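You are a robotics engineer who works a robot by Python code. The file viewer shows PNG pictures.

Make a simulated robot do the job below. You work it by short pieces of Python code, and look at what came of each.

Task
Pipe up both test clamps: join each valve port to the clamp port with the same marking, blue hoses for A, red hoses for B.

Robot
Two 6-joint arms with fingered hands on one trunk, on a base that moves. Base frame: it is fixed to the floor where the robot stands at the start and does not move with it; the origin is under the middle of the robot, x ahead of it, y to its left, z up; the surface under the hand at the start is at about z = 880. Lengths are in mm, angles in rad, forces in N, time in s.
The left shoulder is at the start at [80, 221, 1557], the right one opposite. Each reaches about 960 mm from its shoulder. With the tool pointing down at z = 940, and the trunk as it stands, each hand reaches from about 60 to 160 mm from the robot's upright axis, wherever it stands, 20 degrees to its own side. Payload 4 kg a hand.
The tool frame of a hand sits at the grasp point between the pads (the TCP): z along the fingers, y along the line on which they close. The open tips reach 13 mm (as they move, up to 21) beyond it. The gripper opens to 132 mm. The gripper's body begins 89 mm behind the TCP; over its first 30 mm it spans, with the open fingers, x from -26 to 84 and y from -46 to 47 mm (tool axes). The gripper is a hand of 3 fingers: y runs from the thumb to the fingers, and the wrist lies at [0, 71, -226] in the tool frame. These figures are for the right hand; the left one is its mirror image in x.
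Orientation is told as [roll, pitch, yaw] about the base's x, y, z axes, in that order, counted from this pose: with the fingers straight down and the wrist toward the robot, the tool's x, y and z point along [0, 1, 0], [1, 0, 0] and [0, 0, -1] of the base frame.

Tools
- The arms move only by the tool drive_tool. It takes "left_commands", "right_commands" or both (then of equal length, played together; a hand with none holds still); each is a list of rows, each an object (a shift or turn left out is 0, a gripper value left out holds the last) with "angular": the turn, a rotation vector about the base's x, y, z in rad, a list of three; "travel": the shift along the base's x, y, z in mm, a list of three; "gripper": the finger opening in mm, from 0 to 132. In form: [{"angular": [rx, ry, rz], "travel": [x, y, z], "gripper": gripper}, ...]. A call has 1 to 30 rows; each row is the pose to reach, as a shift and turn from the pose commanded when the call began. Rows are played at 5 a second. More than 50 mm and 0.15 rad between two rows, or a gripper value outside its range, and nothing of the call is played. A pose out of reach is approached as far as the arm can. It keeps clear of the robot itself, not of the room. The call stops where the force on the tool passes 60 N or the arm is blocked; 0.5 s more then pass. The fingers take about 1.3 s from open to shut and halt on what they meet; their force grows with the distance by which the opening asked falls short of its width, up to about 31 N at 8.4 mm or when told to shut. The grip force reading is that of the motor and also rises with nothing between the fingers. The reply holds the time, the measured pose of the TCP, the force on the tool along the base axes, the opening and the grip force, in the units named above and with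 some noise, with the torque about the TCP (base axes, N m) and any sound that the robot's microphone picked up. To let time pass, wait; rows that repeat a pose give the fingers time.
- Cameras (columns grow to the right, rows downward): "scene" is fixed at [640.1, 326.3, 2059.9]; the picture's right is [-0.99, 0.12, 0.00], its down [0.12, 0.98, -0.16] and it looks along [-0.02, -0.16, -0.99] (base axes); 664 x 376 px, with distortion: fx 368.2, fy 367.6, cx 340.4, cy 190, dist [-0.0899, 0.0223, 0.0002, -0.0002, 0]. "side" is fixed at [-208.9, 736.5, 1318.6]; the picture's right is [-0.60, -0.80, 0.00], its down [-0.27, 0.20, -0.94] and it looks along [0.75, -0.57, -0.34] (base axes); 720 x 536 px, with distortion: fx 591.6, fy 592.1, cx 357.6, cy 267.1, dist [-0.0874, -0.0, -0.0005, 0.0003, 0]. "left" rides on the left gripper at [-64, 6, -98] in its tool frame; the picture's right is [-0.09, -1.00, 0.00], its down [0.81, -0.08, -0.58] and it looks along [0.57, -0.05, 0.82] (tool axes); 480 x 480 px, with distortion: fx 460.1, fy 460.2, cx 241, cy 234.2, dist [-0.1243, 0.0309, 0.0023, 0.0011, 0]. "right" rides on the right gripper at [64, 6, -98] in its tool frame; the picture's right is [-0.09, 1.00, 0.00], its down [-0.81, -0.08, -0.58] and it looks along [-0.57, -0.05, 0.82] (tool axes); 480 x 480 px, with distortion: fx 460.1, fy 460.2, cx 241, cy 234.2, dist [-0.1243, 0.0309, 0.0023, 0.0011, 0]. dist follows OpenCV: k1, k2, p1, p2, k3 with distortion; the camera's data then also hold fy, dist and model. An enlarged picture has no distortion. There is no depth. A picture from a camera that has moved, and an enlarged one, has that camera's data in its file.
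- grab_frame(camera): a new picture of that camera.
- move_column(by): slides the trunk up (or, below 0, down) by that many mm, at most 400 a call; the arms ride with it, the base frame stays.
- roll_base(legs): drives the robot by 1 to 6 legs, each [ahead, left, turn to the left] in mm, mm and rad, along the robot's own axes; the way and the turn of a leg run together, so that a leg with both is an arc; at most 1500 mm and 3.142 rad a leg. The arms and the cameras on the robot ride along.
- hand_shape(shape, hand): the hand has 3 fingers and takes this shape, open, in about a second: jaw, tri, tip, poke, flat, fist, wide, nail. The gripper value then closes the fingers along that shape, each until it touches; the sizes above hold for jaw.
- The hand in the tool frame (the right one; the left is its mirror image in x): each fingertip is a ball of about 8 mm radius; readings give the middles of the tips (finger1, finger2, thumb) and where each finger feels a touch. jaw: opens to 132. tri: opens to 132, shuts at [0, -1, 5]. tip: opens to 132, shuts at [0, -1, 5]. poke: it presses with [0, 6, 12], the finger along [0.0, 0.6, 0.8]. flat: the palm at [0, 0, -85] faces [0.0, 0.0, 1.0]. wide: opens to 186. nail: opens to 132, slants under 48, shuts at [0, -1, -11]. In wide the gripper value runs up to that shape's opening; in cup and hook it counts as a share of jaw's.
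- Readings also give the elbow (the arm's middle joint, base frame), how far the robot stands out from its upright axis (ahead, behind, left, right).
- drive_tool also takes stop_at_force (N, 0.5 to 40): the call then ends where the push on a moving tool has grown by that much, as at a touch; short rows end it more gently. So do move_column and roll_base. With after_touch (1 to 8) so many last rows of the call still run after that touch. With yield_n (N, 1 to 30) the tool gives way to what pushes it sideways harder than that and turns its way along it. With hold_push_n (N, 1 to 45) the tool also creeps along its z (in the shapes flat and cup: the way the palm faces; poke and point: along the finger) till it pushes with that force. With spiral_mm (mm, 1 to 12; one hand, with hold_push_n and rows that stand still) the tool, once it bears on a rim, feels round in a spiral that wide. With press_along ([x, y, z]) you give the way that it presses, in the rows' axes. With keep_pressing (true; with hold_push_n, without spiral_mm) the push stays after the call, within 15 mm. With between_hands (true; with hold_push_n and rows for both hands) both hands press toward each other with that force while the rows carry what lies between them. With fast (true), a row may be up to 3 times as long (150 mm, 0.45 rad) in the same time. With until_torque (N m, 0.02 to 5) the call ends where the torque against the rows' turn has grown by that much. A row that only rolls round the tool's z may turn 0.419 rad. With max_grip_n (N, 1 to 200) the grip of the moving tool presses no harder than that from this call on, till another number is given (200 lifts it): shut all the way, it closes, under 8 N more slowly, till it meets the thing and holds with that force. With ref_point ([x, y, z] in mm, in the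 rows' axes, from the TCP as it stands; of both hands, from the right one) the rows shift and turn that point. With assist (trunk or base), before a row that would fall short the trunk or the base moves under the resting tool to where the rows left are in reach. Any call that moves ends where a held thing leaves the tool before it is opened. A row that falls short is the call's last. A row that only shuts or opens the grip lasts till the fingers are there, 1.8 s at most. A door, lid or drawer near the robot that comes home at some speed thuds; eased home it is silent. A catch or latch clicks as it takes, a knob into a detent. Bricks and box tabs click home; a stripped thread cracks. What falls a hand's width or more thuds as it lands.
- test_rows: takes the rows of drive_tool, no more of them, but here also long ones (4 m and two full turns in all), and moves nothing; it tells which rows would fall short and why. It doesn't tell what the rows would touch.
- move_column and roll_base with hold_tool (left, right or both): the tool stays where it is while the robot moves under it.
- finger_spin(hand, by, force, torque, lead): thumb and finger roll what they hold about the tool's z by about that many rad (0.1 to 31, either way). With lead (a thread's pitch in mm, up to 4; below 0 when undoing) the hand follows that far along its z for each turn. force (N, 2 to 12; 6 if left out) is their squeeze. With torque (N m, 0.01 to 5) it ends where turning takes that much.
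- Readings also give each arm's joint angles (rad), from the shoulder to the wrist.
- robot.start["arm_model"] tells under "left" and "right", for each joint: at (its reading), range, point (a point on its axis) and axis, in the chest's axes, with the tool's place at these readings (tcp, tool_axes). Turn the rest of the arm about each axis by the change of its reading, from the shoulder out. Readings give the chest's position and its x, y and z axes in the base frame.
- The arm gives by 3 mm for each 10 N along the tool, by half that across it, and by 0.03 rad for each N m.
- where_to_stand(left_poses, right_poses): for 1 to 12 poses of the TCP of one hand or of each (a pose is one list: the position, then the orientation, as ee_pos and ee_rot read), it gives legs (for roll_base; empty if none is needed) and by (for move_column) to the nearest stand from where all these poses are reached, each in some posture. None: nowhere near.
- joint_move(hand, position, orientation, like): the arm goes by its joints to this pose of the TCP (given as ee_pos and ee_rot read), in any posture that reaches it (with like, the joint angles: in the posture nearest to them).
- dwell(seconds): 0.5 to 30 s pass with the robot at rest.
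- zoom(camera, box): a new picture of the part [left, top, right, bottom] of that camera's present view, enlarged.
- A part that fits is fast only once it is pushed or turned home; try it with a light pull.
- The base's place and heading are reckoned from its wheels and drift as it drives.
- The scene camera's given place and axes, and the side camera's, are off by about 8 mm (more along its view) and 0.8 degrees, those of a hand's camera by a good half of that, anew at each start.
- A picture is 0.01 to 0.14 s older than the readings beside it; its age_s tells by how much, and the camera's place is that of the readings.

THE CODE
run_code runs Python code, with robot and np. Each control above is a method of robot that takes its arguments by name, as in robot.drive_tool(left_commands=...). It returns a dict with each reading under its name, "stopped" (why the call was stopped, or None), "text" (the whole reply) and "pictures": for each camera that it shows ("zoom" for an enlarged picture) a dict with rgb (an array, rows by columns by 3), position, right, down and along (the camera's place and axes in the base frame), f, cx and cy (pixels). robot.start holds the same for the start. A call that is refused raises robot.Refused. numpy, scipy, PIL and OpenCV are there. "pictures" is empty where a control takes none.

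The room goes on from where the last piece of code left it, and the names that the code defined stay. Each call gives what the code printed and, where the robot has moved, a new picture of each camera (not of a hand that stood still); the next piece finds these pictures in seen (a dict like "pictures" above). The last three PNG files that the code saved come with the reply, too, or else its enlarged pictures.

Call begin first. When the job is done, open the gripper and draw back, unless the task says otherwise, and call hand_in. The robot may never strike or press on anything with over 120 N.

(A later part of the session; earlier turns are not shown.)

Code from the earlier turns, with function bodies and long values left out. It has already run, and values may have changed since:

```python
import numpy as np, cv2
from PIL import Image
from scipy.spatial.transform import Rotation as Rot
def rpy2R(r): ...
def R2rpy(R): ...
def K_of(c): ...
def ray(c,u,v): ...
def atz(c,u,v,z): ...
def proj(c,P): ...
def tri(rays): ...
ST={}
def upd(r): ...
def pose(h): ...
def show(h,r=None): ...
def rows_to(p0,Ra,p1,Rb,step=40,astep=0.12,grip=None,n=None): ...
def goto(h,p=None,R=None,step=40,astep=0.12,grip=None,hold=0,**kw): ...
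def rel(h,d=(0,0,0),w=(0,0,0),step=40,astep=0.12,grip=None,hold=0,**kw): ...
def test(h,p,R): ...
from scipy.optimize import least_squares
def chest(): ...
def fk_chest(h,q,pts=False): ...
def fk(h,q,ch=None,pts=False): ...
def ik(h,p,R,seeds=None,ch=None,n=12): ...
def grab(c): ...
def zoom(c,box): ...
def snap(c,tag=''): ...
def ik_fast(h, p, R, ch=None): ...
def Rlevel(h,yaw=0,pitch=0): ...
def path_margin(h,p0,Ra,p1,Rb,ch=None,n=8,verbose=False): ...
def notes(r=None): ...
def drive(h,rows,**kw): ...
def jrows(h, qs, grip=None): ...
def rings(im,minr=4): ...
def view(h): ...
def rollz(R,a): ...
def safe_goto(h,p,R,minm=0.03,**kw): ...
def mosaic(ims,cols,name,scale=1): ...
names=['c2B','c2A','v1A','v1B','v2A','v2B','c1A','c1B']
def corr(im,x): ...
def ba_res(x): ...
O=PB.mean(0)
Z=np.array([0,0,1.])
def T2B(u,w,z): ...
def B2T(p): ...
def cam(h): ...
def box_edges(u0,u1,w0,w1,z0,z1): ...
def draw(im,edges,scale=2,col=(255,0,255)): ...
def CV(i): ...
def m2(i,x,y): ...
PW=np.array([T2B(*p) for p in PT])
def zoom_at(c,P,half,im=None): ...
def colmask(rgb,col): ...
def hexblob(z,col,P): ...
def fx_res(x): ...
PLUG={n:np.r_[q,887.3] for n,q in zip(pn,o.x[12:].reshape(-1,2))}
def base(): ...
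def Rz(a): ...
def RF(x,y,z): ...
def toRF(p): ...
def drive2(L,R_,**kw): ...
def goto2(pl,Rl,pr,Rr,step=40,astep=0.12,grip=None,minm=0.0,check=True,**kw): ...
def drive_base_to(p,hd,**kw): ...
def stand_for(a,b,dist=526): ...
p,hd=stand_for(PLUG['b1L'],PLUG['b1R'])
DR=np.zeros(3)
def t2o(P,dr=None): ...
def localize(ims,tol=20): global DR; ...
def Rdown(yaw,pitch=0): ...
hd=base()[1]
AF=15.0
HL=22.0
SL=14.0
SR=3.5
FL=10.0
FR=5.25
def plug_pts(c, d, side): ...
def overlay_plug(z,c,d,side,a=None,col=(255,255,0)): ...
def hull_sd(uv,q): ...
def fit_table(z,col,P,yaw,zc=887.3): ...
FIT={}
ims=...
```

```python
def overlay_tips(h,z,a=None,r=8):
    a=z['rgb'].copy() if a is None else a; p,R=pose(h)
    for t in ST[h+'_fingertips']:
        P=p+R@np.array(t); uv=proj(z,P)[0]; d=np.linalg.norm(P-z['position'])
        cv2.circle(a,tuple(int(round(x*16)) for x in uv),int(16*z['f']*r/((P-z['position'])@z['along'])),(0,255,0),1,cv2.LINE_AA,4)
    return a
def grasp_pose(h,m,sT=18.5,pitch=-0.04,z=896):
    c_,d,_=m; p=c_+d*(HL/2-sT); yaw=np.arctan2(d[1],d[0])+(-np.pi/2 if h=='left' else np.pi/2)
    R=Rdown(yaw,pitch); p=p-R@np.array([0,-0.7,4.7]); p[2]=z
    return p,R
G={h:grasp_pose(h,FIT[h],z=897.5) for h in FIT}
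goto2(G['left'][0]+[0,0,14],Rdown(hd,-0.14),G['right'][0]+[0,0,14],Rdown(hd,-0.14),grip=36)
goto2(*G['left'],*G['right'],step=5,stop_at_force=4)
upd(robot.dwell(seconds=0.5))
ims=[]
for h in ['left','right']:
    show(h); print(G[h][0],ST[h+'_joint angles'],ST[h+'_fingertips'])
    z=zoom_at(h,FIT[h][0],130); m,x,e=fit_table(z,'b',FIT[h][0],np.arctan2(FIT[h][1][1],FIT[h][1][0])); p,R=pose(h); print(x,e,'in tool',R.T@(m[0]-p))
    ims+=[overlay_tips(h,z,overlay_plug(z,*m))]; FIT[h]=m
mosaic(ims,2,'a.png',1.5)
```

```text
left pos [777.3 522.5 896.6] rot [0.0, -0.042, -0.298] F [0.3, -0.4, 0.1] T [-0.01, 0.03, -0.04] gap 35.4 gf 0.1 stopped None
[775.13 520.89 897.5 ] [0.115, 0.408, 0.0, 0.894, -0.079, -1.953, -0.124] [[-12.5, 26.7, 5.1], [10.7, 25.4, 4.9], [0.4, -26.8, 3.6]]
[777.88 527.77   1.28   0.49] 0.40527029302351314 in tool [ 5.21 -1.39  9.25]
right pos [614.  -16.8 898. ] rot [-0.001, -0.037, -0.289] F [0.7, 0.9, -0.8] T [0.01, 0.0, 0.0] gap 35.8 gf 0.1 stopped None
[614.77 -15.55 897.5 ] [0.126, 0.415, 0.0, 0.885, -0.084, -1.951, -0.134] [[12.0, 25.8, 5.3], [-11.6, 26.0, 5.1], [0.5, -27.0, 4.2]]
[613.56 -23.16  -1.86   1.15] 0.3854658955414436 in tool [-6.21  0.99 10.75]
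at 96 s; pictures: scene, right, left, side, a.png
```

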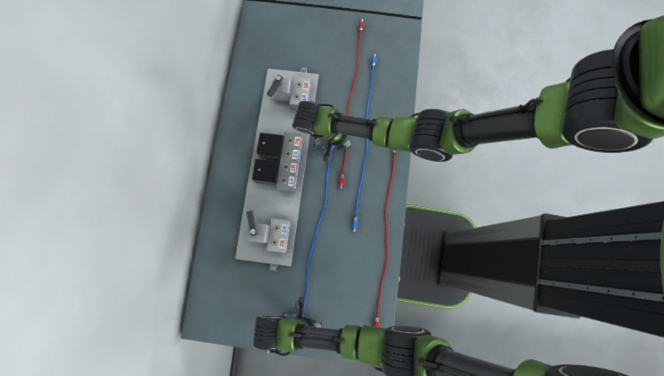

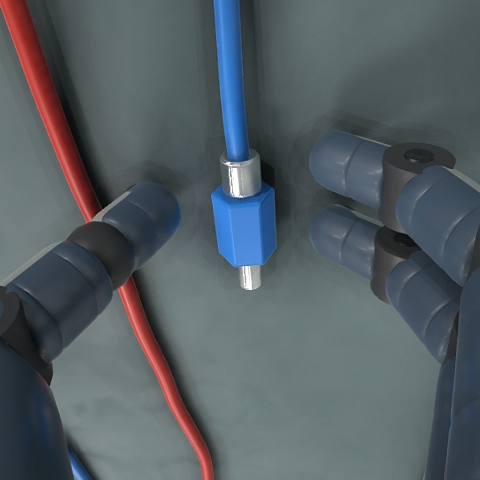

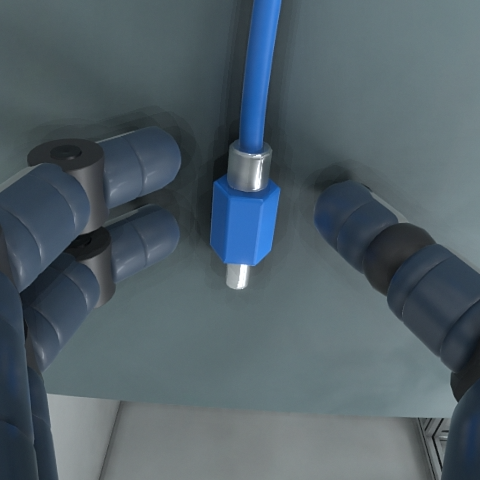

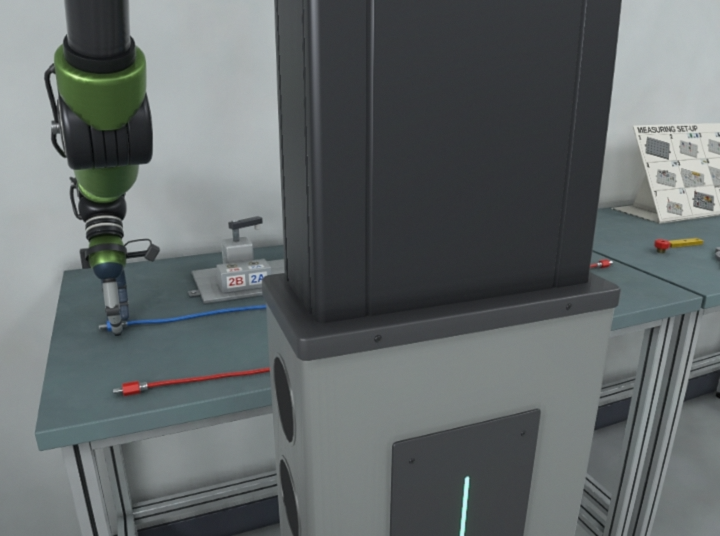

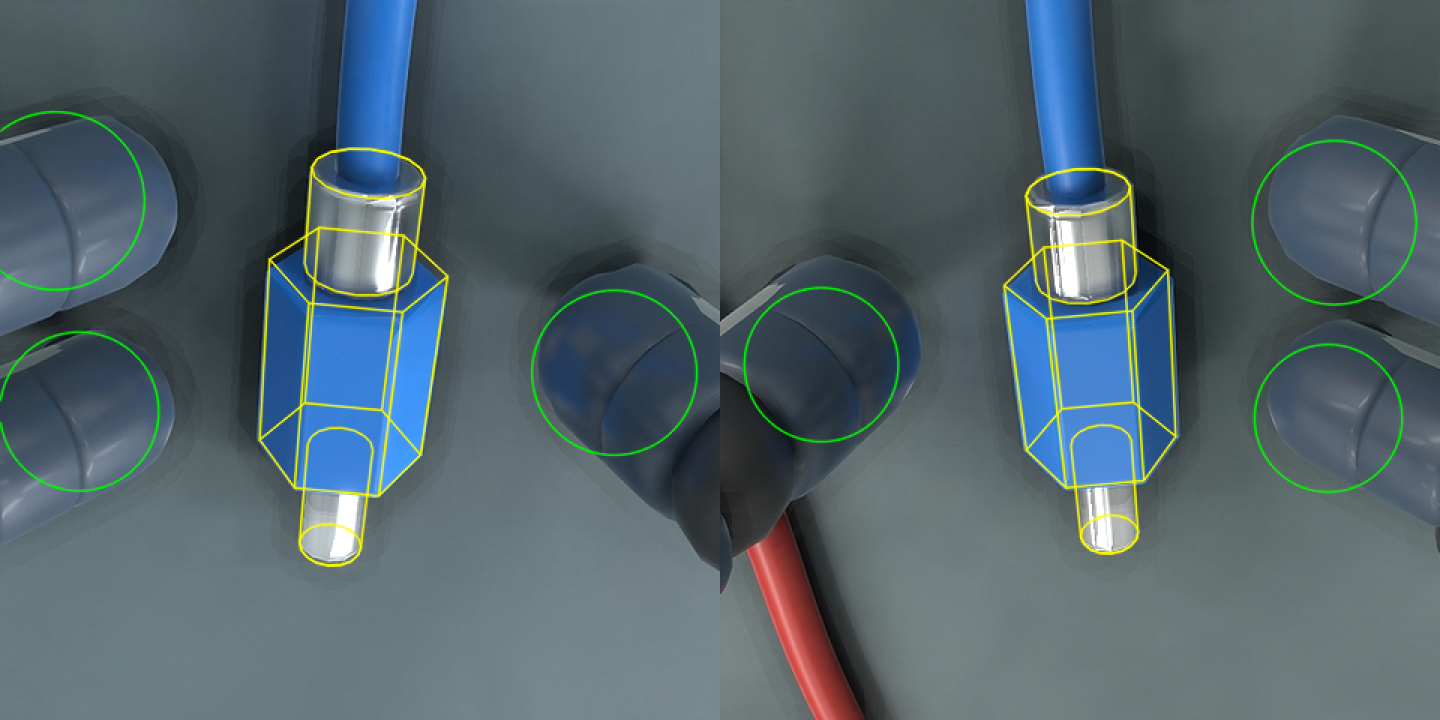

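```python
def touch(h,dz=8,f=2.0,step=1.0):
    r=rel(h,(0,0,-dz),step=step,stop_at_force=f)
    upd(robot.dwell(seconds=0.5)); show(h); return r
for h in ['left','right']:
    r=touch(h)
    print([l for l in ST['text'].split('\n') if l.startswith(h) and ('touch' in l or 'finger' in l)])
ims=[]
for h in ['left','right']:
    z=zoom_at(h,FIT[h][0],130); m,x,e=fit_table(z,'b',FIT[h][0],np.arctan2(FIT[h][1][1],FIT[h][1][0])); p,R=pose(h); print(x,e,'in tool',R.T@(m[0]-p))
    ims+=[overlay_tips(h,z,overlay_plug(z,*m))]; FIT[h]=m
mosaic(ims,2,'a.png',1.5)
```

```text
> stopped in row 4 (left hand): the force on the tool changed by as much as was asked; the commanded pose now lies on the row's line, as far along as the tool got
STOPPED stopped in row 4 (left hand): the force on the tool changed by as much as was asked; the commanded pose now lies on the row's line, as far along as the tool got
left pos [775.1 522.3 896.3] rot [0.0, -0.042, -0.298] F [-0.4, -0.1, -0.3] T [-0.03, 0.01, 0.03] gap 36.5 gf 0.0 stopped None
['left_finger_gap: 36.5', 'left_fingertips: [[-12.5, 26.7, 5.1], [10.7, 25.4, 4.9], [0.4, -26.8, 3.6]]']
  > stopped in row 6 (right hand): the force on the tool changed by as much as was asked; the commanded pose now lies on the row's line, as far along as the tool got
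STOPPED stopped in row 6 (right hand): the force on the tool changed by as much as was asked; the commanded pose now lies on the row's line, as far along as the tool got
right pos [614.4 -17.6 895.2] rot [-0.001, -0.037, -0.289] F [0.5, -0.7, 1.7] T [0.01, 0.05, 0.03] gap 35.5 gf 0.1 stopped None
['right_finger_gap: 35.5', 'right_fingertips: [[12.0, 25.8, 5.3], [-11.6, 26.0, 5.1], [0.5, -27.0, 4.2]]', 'right_touch: [-, -, [-0.8, -28.6, 15.9]]']
[777.68 530.08   1.28  -0.02] 1.1181747930866424 in tool [ 8.19 -0.19  9.  ]
[612.98 -22.85  -1.86   0.94] 0.3864849518509459 in tool [-5.43 -0.16  7.91]
at 100 s; pictures: scene, side, a.png
```

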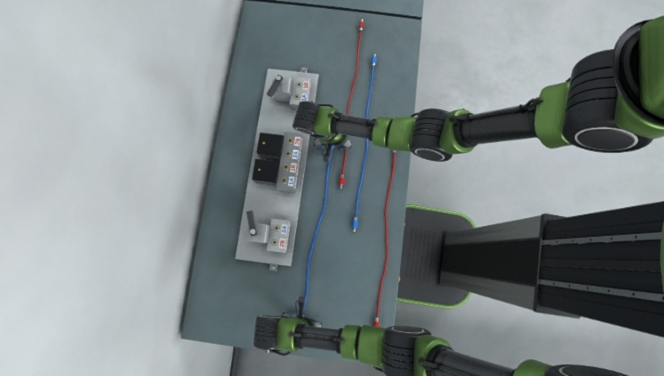

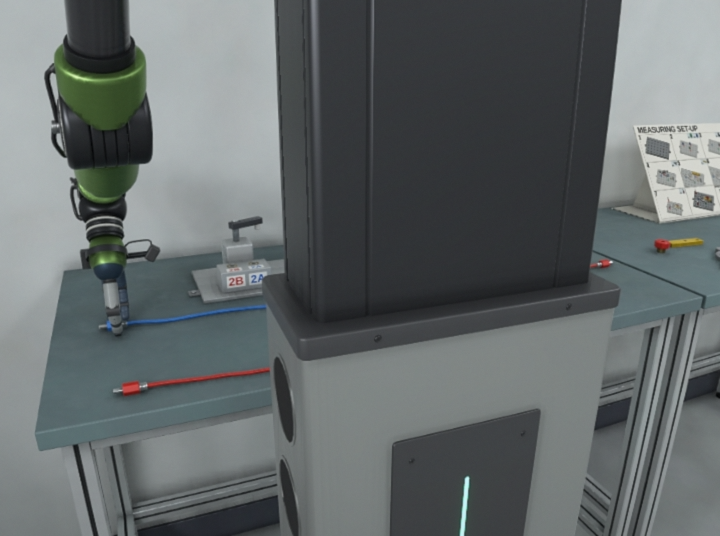

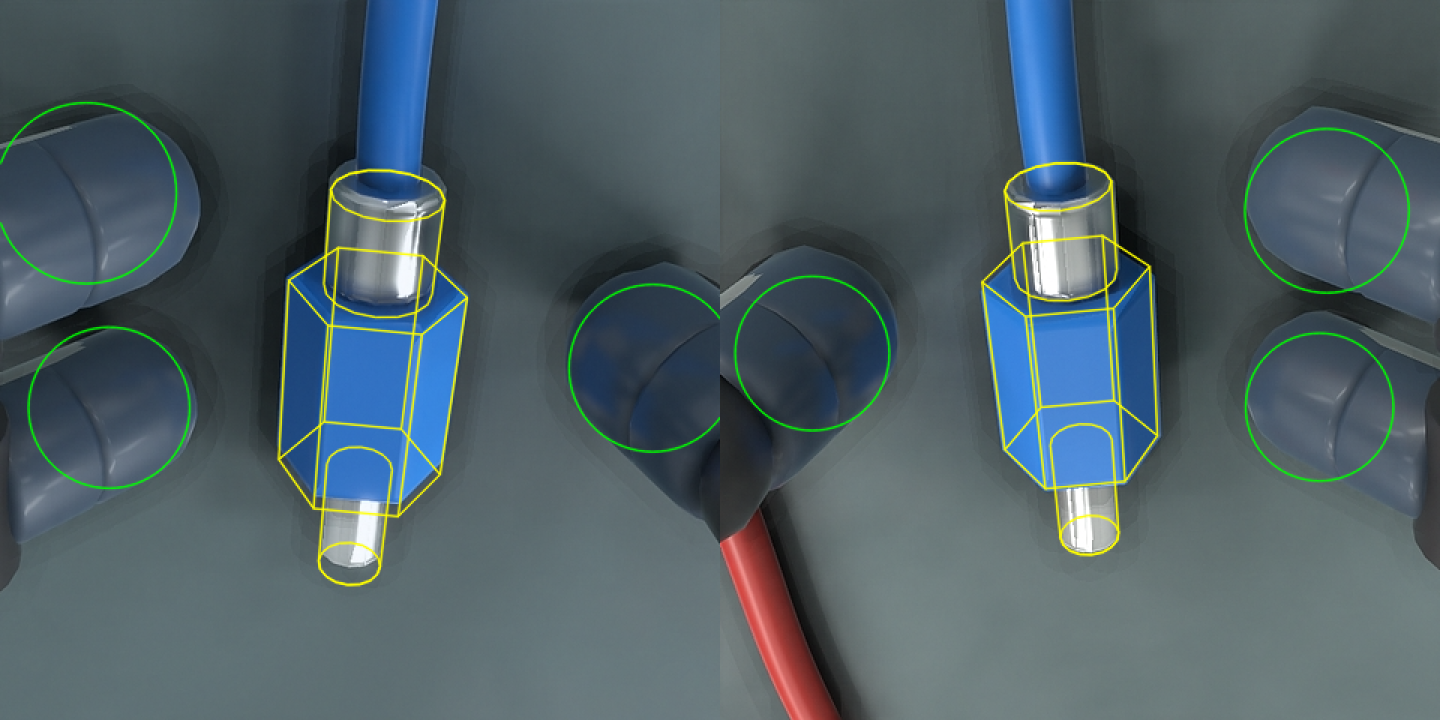

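```python
def fit_table(z,col,P,yaw,zc=887.3):
    uv,mm=hexblob(z,col,P)
    cs,_=cv2.findContours(mm.astype(np.uint8),cv2.RETR_EXTERNAL,cv2.CHAIN_APPROX_NONE); q=max(cs,key=len)[:,0].astype(float)
    p=atz(z,*uv,zc); x0=np.array([p[0],p[1],yaw,0]); sc=np.array([1,1,.05,1])
    def mk(x): d=np.array([np.cos(x[2]),np.sin(x[2]),0]); return np.array([x[0],x[1],zc]),d,np.cross(Z,d)
    def f(y):
        x=x0+y*sc; Pp=plug_pts(*mk(x)); return hull_sd(proj(z,np.vstack([Pp['h0'],Pp['h1']])),q)-x[3]
    best=None
    for s in (0,-1.5,-3):
        y=np.r_[s*np.cos(yaw),s*np.sin(yaw),0,0.5]
        for fs in (4,1.5):
            o=least_squares(f,y,loss='cauchy',f_scale=fs); y=o.x
        if best is None or o.cost<best.cost: best=o
    x=x0+best.x*sc
    return mk(x),x,np.median(np.abs(best.fun))
goto2(RF(526,285,912),Rdown(hd,-0.14),RF(526,-285,912),Rdown(hd,-0.14))
goto2(RF(520,285,930),Rdown(hd,-0.22),RF(520,-285,930),Rdown(hd,-0.22))
for h in ['left','right']:
    upd(robot.hand_shape(shape='nail',hand=h))
goto2(None,None,None,None,grip=32,check=False)
for h in ['left','right']: show(h); print(ST[h+'_fingertips'])
z=zoom('side',[70,260,160,345])
```

```text
left pos [775.8 523.7 929.1] rot [-0.002, -0.222, -0.289] F [-0.4, 0.9, -0.2] T [-0.01, -0.03, -0.02] gap 31.8 gf 0.0 stopped None
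[[-11.7, 22.6, -10.2], [12.2, 22.8, -11.3], [0.1, -24.2, -12.1]]
right pos [611.1 -22.4 930. ] rot [0.006, -0.22, -0.301] F [0.2, 0.5, 0.6] T [0.01, -0.01, -0.01] gap 31.5 gf 0.1 stopped None
[[11.8, 22.7, -10.7], [-12.1, 23.2, -11.1], [-0.4, -23.9, -11.5]]
at 107 s; pictures: scene, right, left, side, 180_zoom.png
```

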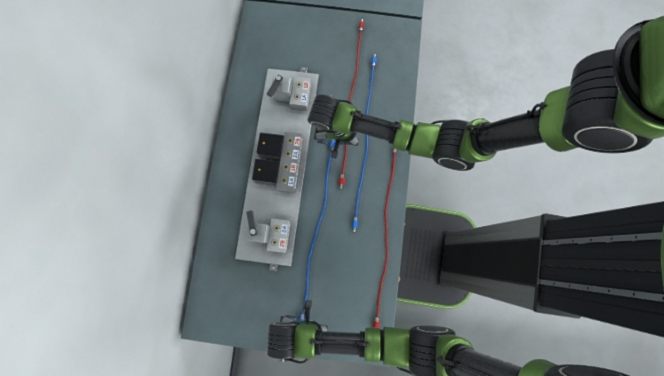

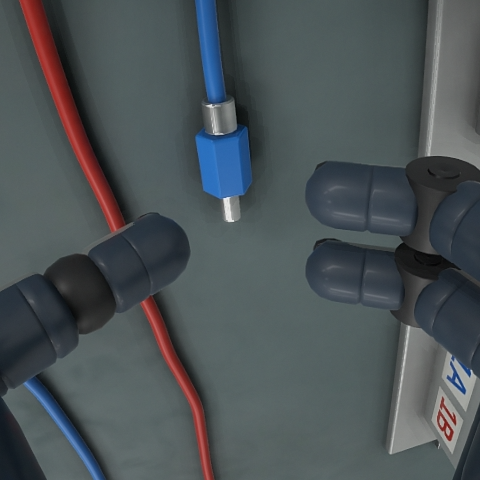

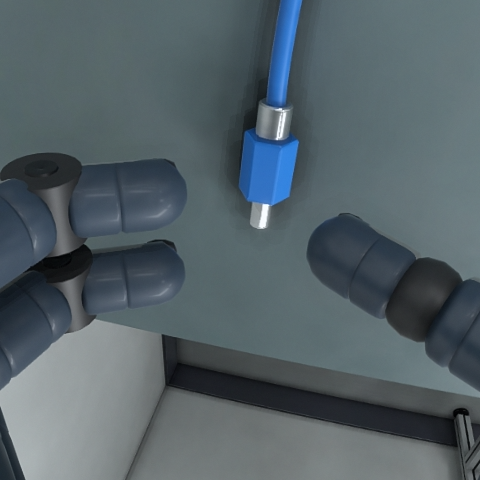

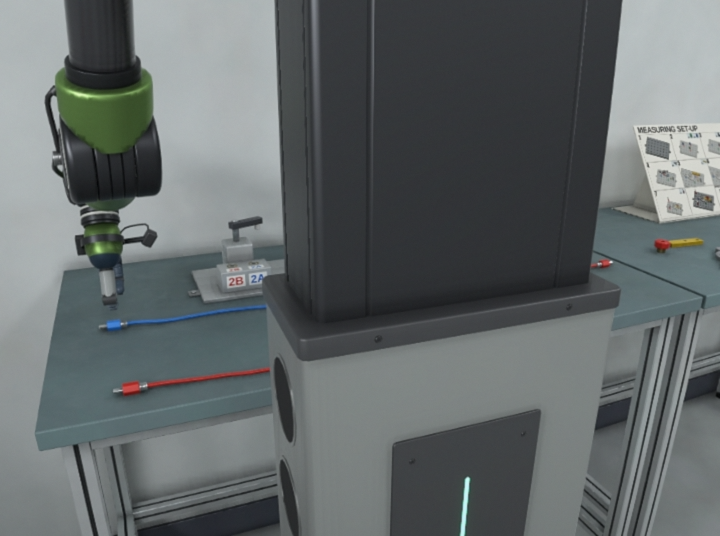

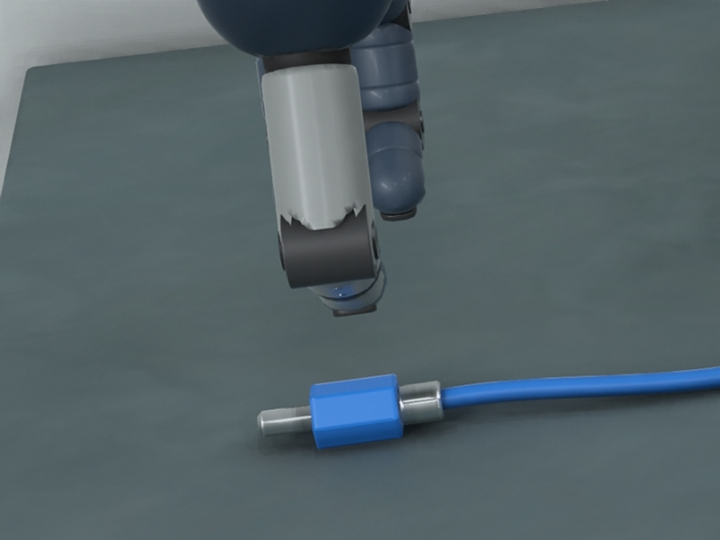

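```python
def grasp_pose(h,m,sT=18.5,pitch=-0.02,z=886):
    c_,d,_=m; p=c_+d*(HL/2-sT); yaw=np.arctan2(d[1],d[0])+(-np.pi/2 if h=='left' else np.pi/2)
    R=Rdown(yaw,pitch); p=p-R@np.array([0,-0.6,-6]); p[2]=z
    return p,R
def look_table(col,hands=('left','right'),name='a.png',half=130):
    ims=[]
    for h in hands:
        z=zoom_at(h,FIT[h][0],half); m,x,e=fit_table(z,col,FIT[h][0],np.arctan2(FIT[h][1][1],FIT[h][1][0])); p,R=pose(h)
        print(h,x,round(e,2),'in tool',R.T@(m[0]-p),R.T@m[1])
        ims+=[overlay_tips(h,z,overlay_plug(z,*m))]; FIT[h]=m
    mosaic(ims,len(ims),name,1.25)
look_table('b',half=100)
G={h:grasp_pose(h,FIT[h],z=887) for h in FIT}
goto2(G['left'][0]+[0,0,16],Rdown(hd,-0.1),G['right'][0]+[0,0,16],Rdown(hd,-0.1))
goto2(*G['left'],*G['right'],step=5,stop_at_force=4)
upd(robot.dwell(seconds=0.5))
look_table('b')
G={h:grasp_pose(h,FIT[h],z=884.5) for h in FIT}
goto2(*G['left'],*G['right'],step=2,stop_at_force=3)
for h in ['left','right']:
    r=touch(h,dz=10)
    print(G[h][0],ST[h+'_joint angles'],[l for l in ST['text'].split('\n') if l.startswith(h) and ('touch' in l or 'finger' in l)])
look_table('b')
```

```text
left [778.32 527.27   1.28   1.82] 0.46 in tool [ 4.22 -7.84 41.07] [ 1.    0.01 -0.  ]
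right [611.96 -24.91  -1.86   2.24] 0.45 in tool [-2.4  -7.79 42.  ] [-1.    0.01 -0.  ]
left [778.99 527.57   1.27   0.25] 0.39 in tool [ 9.07 -2.04  1.18] [1. 0. 0.]
right [613.01 -22.22  -1.86   0.63] 0.36 in tool [-6.8   0.38  0.01] [-1.  0.  0.]
  > stopped in row 7 (left hand): the force on the tool changed by as much as was asked; the commanded pose now lies on the row's line, as far along as the tool got
STOPPED stopped in row 7 (left hand): the force on the tool changed by as much as was asked; the commanded pose now lies on the row's line, as far along as the tool got
left pos [776.7 522.1 879.4] rot [0.001, -0.016, -0.294] F [-0.4, 0.6, 1.1] T [-0.02, 0.01, 0.01] gap 32.9 gf 0.1 stopped None
[777.48 520.19 884.5 ] [0.112, 0.473, 0.0, 0.726, -0.073, -1.874, -0.11] ['left_finger_gap: 32.9', 'left_fingertips: [[-11.9, 23.4, -10.5], [11.8, 23.8, -11.1], [0.2, -26.5, -11.8]]', 'left_touch: [-, -, [-0.4, -25.3, -1.1]]']
  > stopped in row 7 (right hand): the force on the tool changed by as much as was asked; the commanded pose now lies on the row's line, as far along as the tool got
STOPPED stopped in row 7 (right hand): the force on the tool changed by as much as was asked; the commanded pose now lies on the row's line, as far along as the tool got
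right pos [615.7 -16.  878.4] rot [0.0, -0.021, -0.291] F [0.2, -0.1, 0.9] T [0.03, -0.01, 0.0] gap 31.6 gf 0.1 stopped None
[615.83 -15.23 884.5 ] [0.122, 0.48, 0.0, 0.716, -0.082, -1.866, -0.122] ['right_finger_gap: 31.6', 'right_fingertips: [[11.8, 22.7, -10.7], [-12.1, 23.2, -11.1], [0.0, -24.6, -12.2]]', 'right_touch: [-, -, [0.9, -24.0, -0.9]]']
left [778.91 528.63   1.27   1.26] 0.38 in tool [ 6.77  0.28 -7.89] [1. 0. 0.]
right [612.32 -21.37  -1.86   1.1 ] 0.39 in tool [-6.11 -1.51 -8.93] [-1. -0. -0.]
at 116 s; pictures: scene, right, left, side, a.png
```

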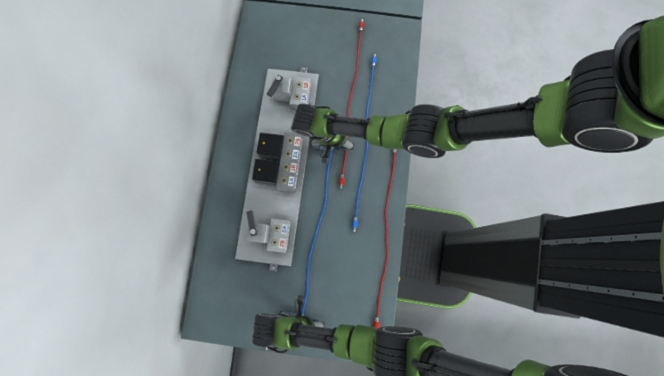

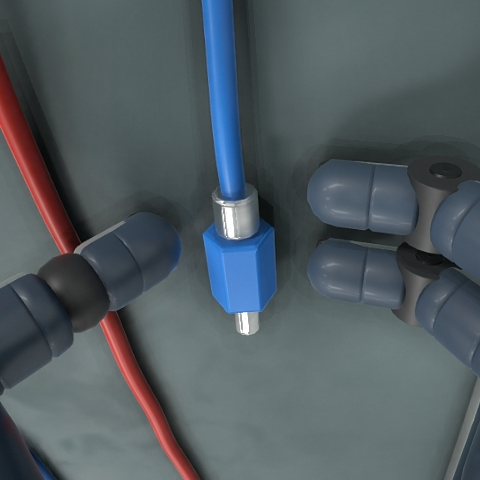

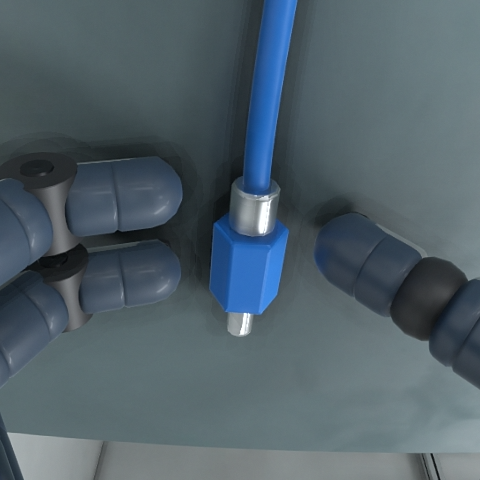

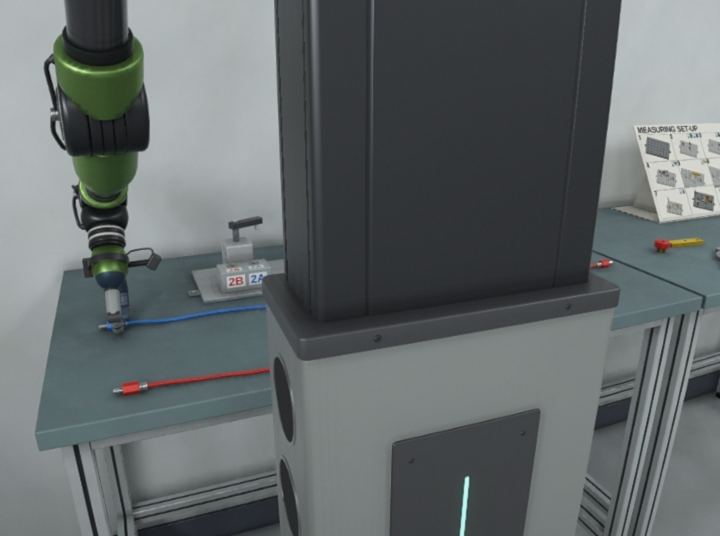

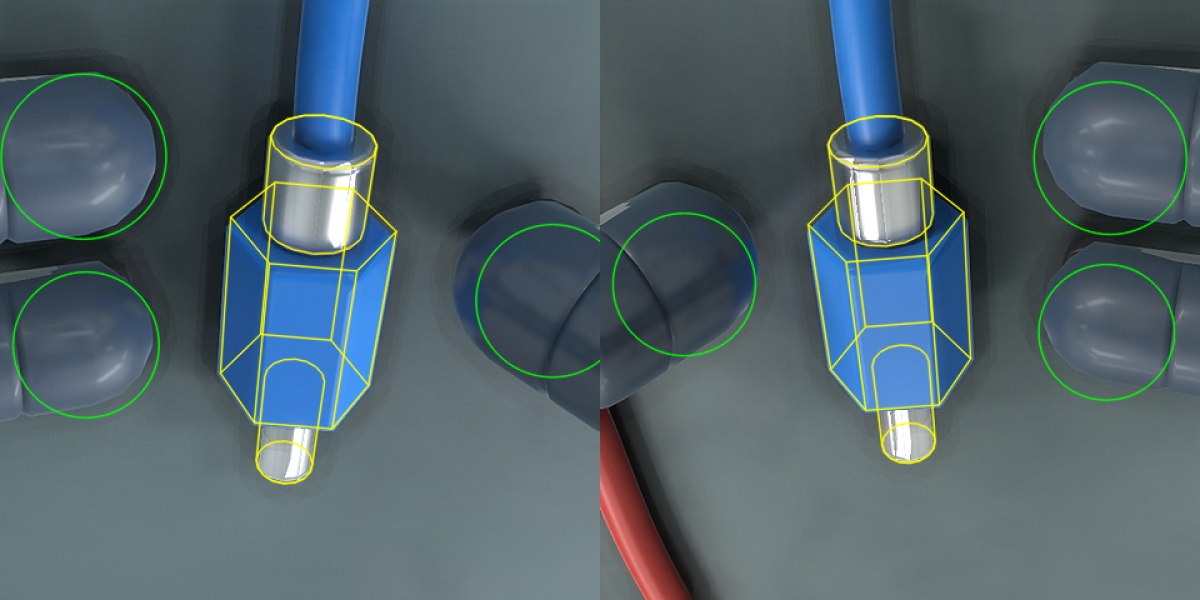

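```python
def tshow(h):
    print(h,'gap',ST[h+'_finger_gap'],'gf',ST[h+'_grip_force'],'F',ST[h+'_contact_force'],'tips',ST[h+'_fingertips'],[l for l in ST['text'].split('\n') if l.startswith(h+'_touch')])
r=drive('left',[{'gripper':0}]*3,max_grip_n=5,hold_push_n=3); show('left'); tshow('left')
look_table('b',hands=('left',))
z=zoom('side',[70,280,160,355])
Image.fromarray(z['rgb']).save('b.png')
```

```text
left pos [776.9 521.9 878.9] rot [0.001, -0.016, -0.294] F [-0.5, 0.3, 3.3] T [0.02, 0.0, -0.01] gap 12.5 gf 5.4 stopped None
left gap 12.5 gf 5.4 F [-0.5, 0.3, 3.3] tips [[-12.2, 12.9, -11.0], [12.0, 15.6, -11.5], [-0.3, -14.1, -12.2]] ['left_touch: [[-12.2, 7.2, -9.9], [11.0, 9.0, -8.6], [0.2, -8.6, -8.8]]']
left [780.29 530.05   1.45  -8.5 ] 4.92 in tool [ 8.79  1.02 -8.38] [ 0.99 -0.17 -0.  ]
at 118 s; pictures: scene, left, side, a.png, b.png
```

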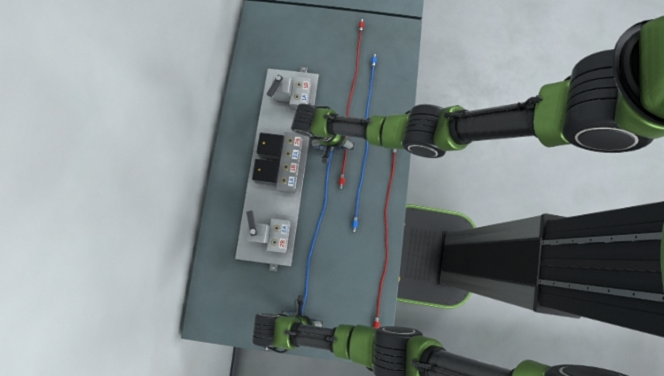

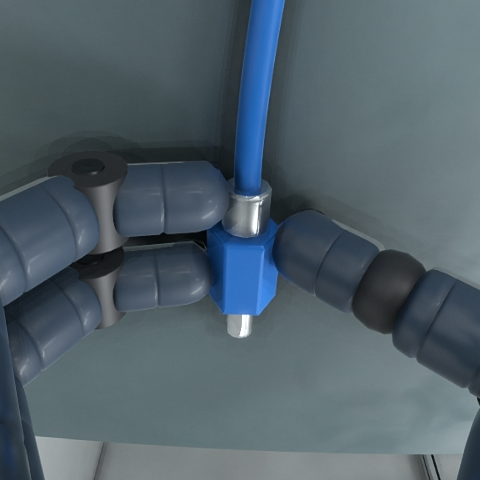

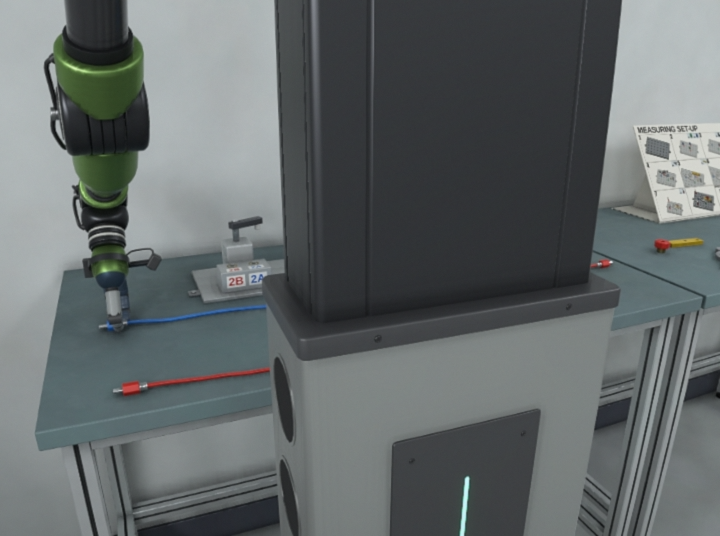

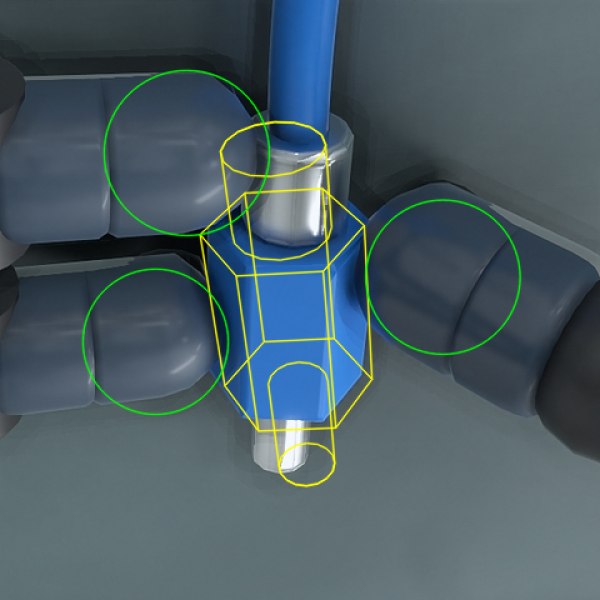

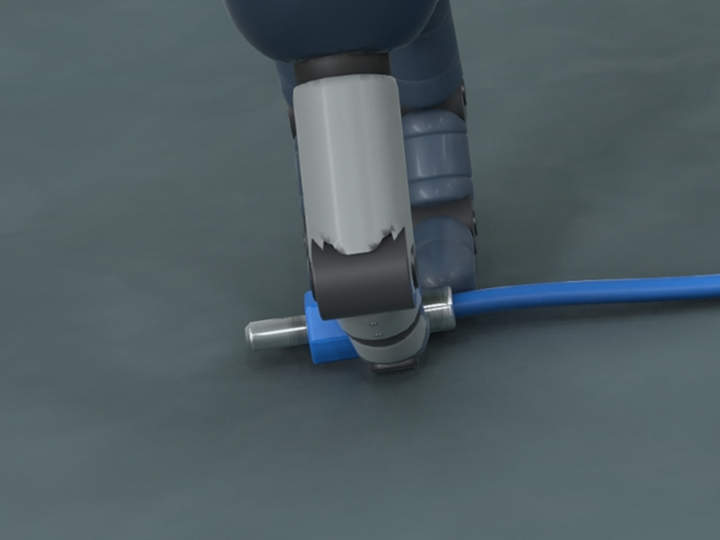

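```python
r=drive('right',[{'gripper':0}]*3,max_grip_n=5,hold_push_n=3); show('right'); tshow('right')
def inhand_pics(name='a.png',half=120,hands=('left','right')):
    zs={}
    for h in hands:
        p,R=pose(h); zs[h]=zoom_at(h,p+R@np.array([6 if h=='left' else -6,0,-8.5]),half)
    return zs
A=inhand_pics()
drive2([{'gripper':0}]*4,[{'gripper':0}]*4,max_grip_n=20); tshow('left'); tshow('right')
B=inhand_pics()
def rel2(dl,dr,wl=(0,0,0),wr=(0,0,0),n=3,**kw):
    return drive2(rows_to(np.zeros(3),np.eye(3),dl,Rot.from_rotvec(wl).as_matrix(),n=n),rows_to(np.zeros(3),np.eye(3),dr,Rot.from_rotvec(wr).as_matrix(),n=n),**kw)
Yr=Rz(hd)@np.array([0,1.,0])
rel2(Z*12-Yr*2,Z*12+Yr*2,wl=-0.04*Yr,wr=-0.04*Yr); upd(robot.dwell(seconds=0.5)); tshow('left'); tshow('right')
Cc=inhand_pics()
mosaic([X[h]['rgb'] for h in ('left','right') for X in (A,B,Cc)],3,'a.png')
```

```text
right pos [615.8 -15.9 879.2] rot [0.0, -0.021, -0.291] F [-0.2, 0.3, 2.3] T [-0.04, -0.01, 0.0] gap 11.7 gf 4.6 stopped None
right gap 11.7 gf 4.6 F [-0.2, 0.3, 2.3] tips [[11.7, 11.7, -10.7], [-12.0, 14.9, -11.1], [-0.3, -15.4, -12.0]] ['right_touch: [[12.3, 6.7, -9.6], [-10.6, 8.9, -9.3], [0.5, -8.1, -8.8]]']
left gap 11.5 gf 5.2 F [0.4, -0.5, 3.5] tips [[-12.2, 12.9, -11.0], [12.0, 15.6, -11.5], [-0.3, -14.1, -12.2]] ['left_touch: [[-11.4, 7.1, -9.0], [10.8, 9.3, -7.8], [-0.2, -8.1, -8.8]]']
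right gap 12.6 gf 4.8 F [0.2, -0.2, 4.3] tips [[12.1, 12.3, -12.0], [-11.9, 13.9, -11.8], [-0.6, -15.5, -12.5]] ['right_touch: [[11.9, 6.1, -10.8], [-10.8, 8.4, -8.6], [1.0, -9.0, -10.5]]']
left gap 12.0 gf 5.1 F [-0.5, 0.1, 0.3] tips [[-12.2, 12.9, -11.0], [12.0, 15.6, -11.5], [0.7, -13.7, -12.9]] ['left_touch: [[-11.8, 6.7, -9.5], [10.7, 8.8, -8.1], [-0.1, -8.8, -8.9]]']
right gap 12.1 gf 5.1 F [0.0, 1.1, -0.3] tips [[12.4, 12.4, -11.4], [-11.9, 13.9, -11.8], [0.4, -15.8, -12.0]] ['right_touch: [[12.0, 5.6, -9.2], [-11.3, 8.3, -8.5], [-0.3, -8.8, -8.8]]']
at 123 s; pictures: scene, right, left, side, a.png
```

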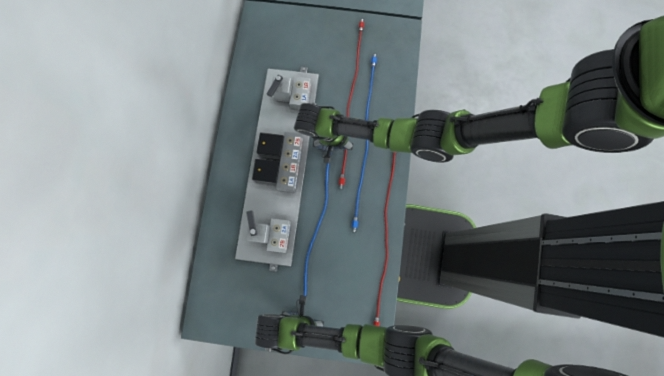

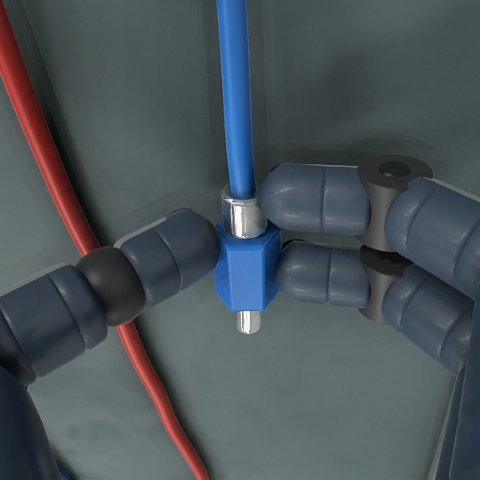

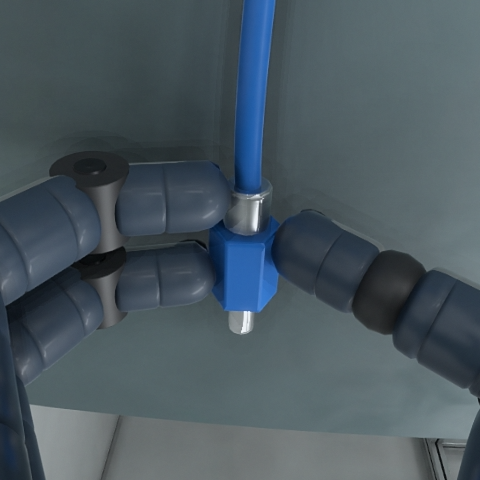

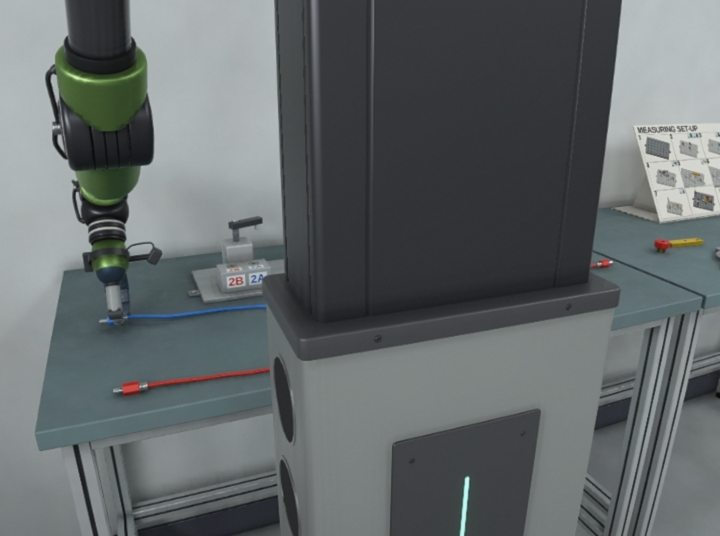

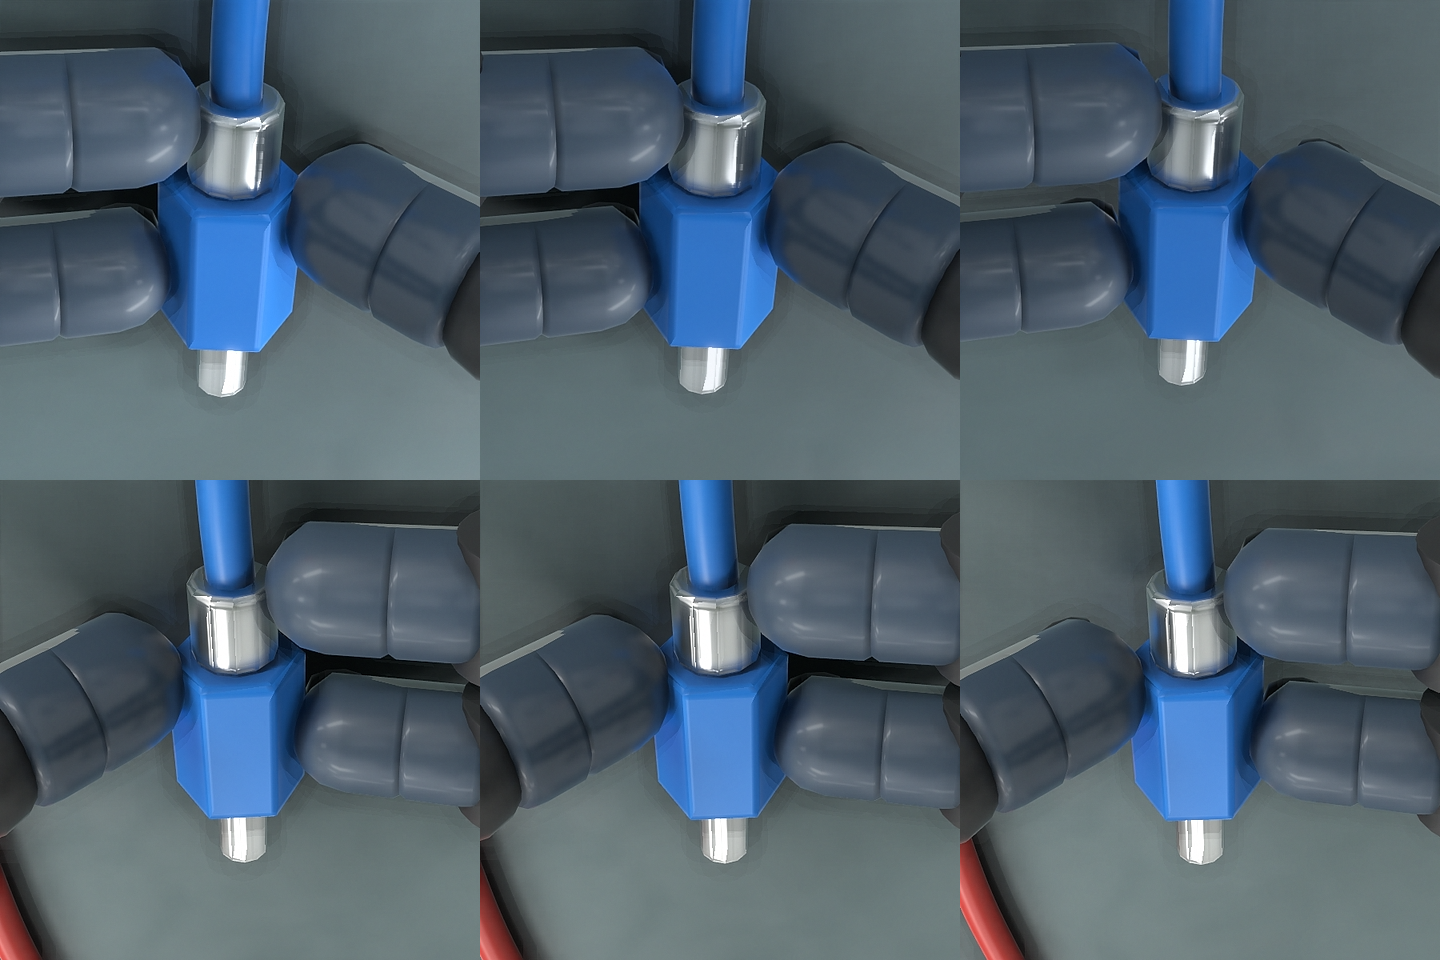

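```python
r=drive('left',[{'gripper':0}]*5,max_grip_n=15); tshow('left'); print(r['text'])
```

```text
left gap 11.9 gf 4.9 F [0.6, 0.2, 0.1] tips [[-12.2, 12.9, -11.0], [12.0, 15.6, -11.5], [-0.1, -14.1, -11.9]] ['left_touch: [[-12.0, 5.1, -8.4], [10.9, 9.2, -7.9], [0.5, -7.8, -9.0]]']
clock: 124.4
left_ee_pos: [774.8, 519.0, 890.4]
left_ee_rot: [0.002, -0.057, -0.294]
left_contact_force: [0.6, 0.2, 0.1]
left_mean force: [0.12, -0.16, -0.43]
left_wrist_torque: [0.01, 0.02, -0.01]
left_finger_gap: 11.9
left_grip_force: 4.9
left_shape: nail
left_fingertips: [[-12.2, 12.9, -11.0], [12.0, 15.6, -11.5], [-0.1, -14.1, -11.9]]
left_touch: [[-12.0, 5.1, -8.4], [10.9, 9.2, -7.9], [0.5, -7.8, -9.0]]
left_joint angles: [0.11, 0.401, 0.0, 0.888, -0.072, -1.923, -0.112]
left_elbow: [514.9, 561.8, 1255.1]
right_ee_pos: [617.2, -14.7, 889.1]
right_ee_rot: [0.001, -0.061, -0.289]
right_contact_force: [0.7, -0.2, -0.8]
right_mean force: [-0.16, -0.27, -0.18]
right_wrist_torque: [0.01, 0.0, 0.02]
right_finger_gap: 12.1
right_grip_force: 5.5
right_shape: nail
right_fingertips: [[12.4, 12.4, -11.4], [-11.9, 13.9, -11.8], [0.4, -15.8, -12.0]]
right_touch: [[11.7, 7.0, -9.1], [-10.4, 8.8, -7.7], [0.1, -8.7, -9.1]]
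right_joint angles: [0.12, 0.41, 0.0, 0.871, -0.079, -1.909, -0.126]
right_elbow: [378.1, 98.3, 1257.4]
left joints allow a turn about the tool's z of: [2.793, -3.142]
trunk travel left (down, up): [-836.0, 4.0]
robot x, y, heading: [195.2, 401.6, -0.293]
stands out: [639.0, 290.0, 318.0, 324.0]
chest position: [200.8, 405.2, 1583.2]
chest axes: [[0.9572, -0.2895, -0.0029], [0.2895, 0.9572, 0.0], [0.0028, -0.0009, 1.0]]
at 124 s; pictures: scene, side
```

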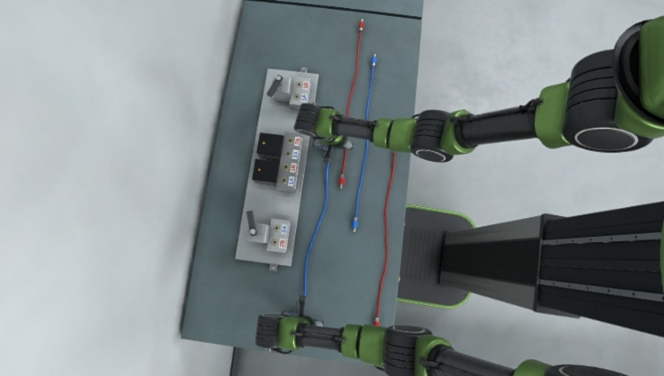

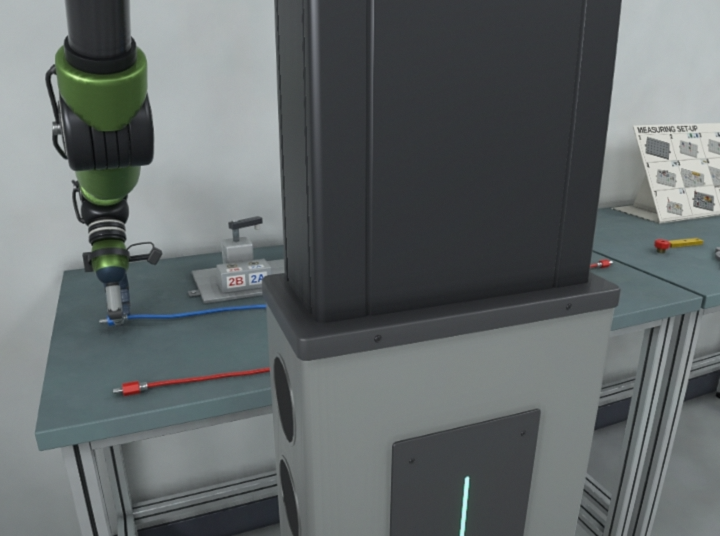

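```python
r=drive('left',[{'gripper':4}]*4,max_grip_n=15); tshow('left')
r=drive('left',[{'gripper':0}]*4,max_grip_n=15); tshow('left')
D=inhand_pics(hands=('left',)); mosaic([Cc['left']['rgb'],D['left']['rgb']],2,'a.png')
```

```text
left gap 11.9 gf 5.1 F [0.0, -0.1, -0.2] tips [[-12.2, 12.9, -11.0], [12.0, 15.6, -11.5], [-0.1, -14.1, -11.9]] ['left_touch: [[-11.7, 6.8, -9.1], [10.8, 8.6, -8.0], [0.9, -7.8, -8.6]]']
left gap 11.9 gf 5.0 F [-0.6, 0.2, -0.1] tips [[-12.2, 12.9, -11.0], [12.0, 15.6, -11.5], [-0.1, -14.1, -11.9]] ['left_touch: [[-12.3, 5.8, -8.7], [11.2, 8.9, -7.7], [0.1, -8.3, -9.5]]']
at 127 s; pictures: scene, side, a.png
```

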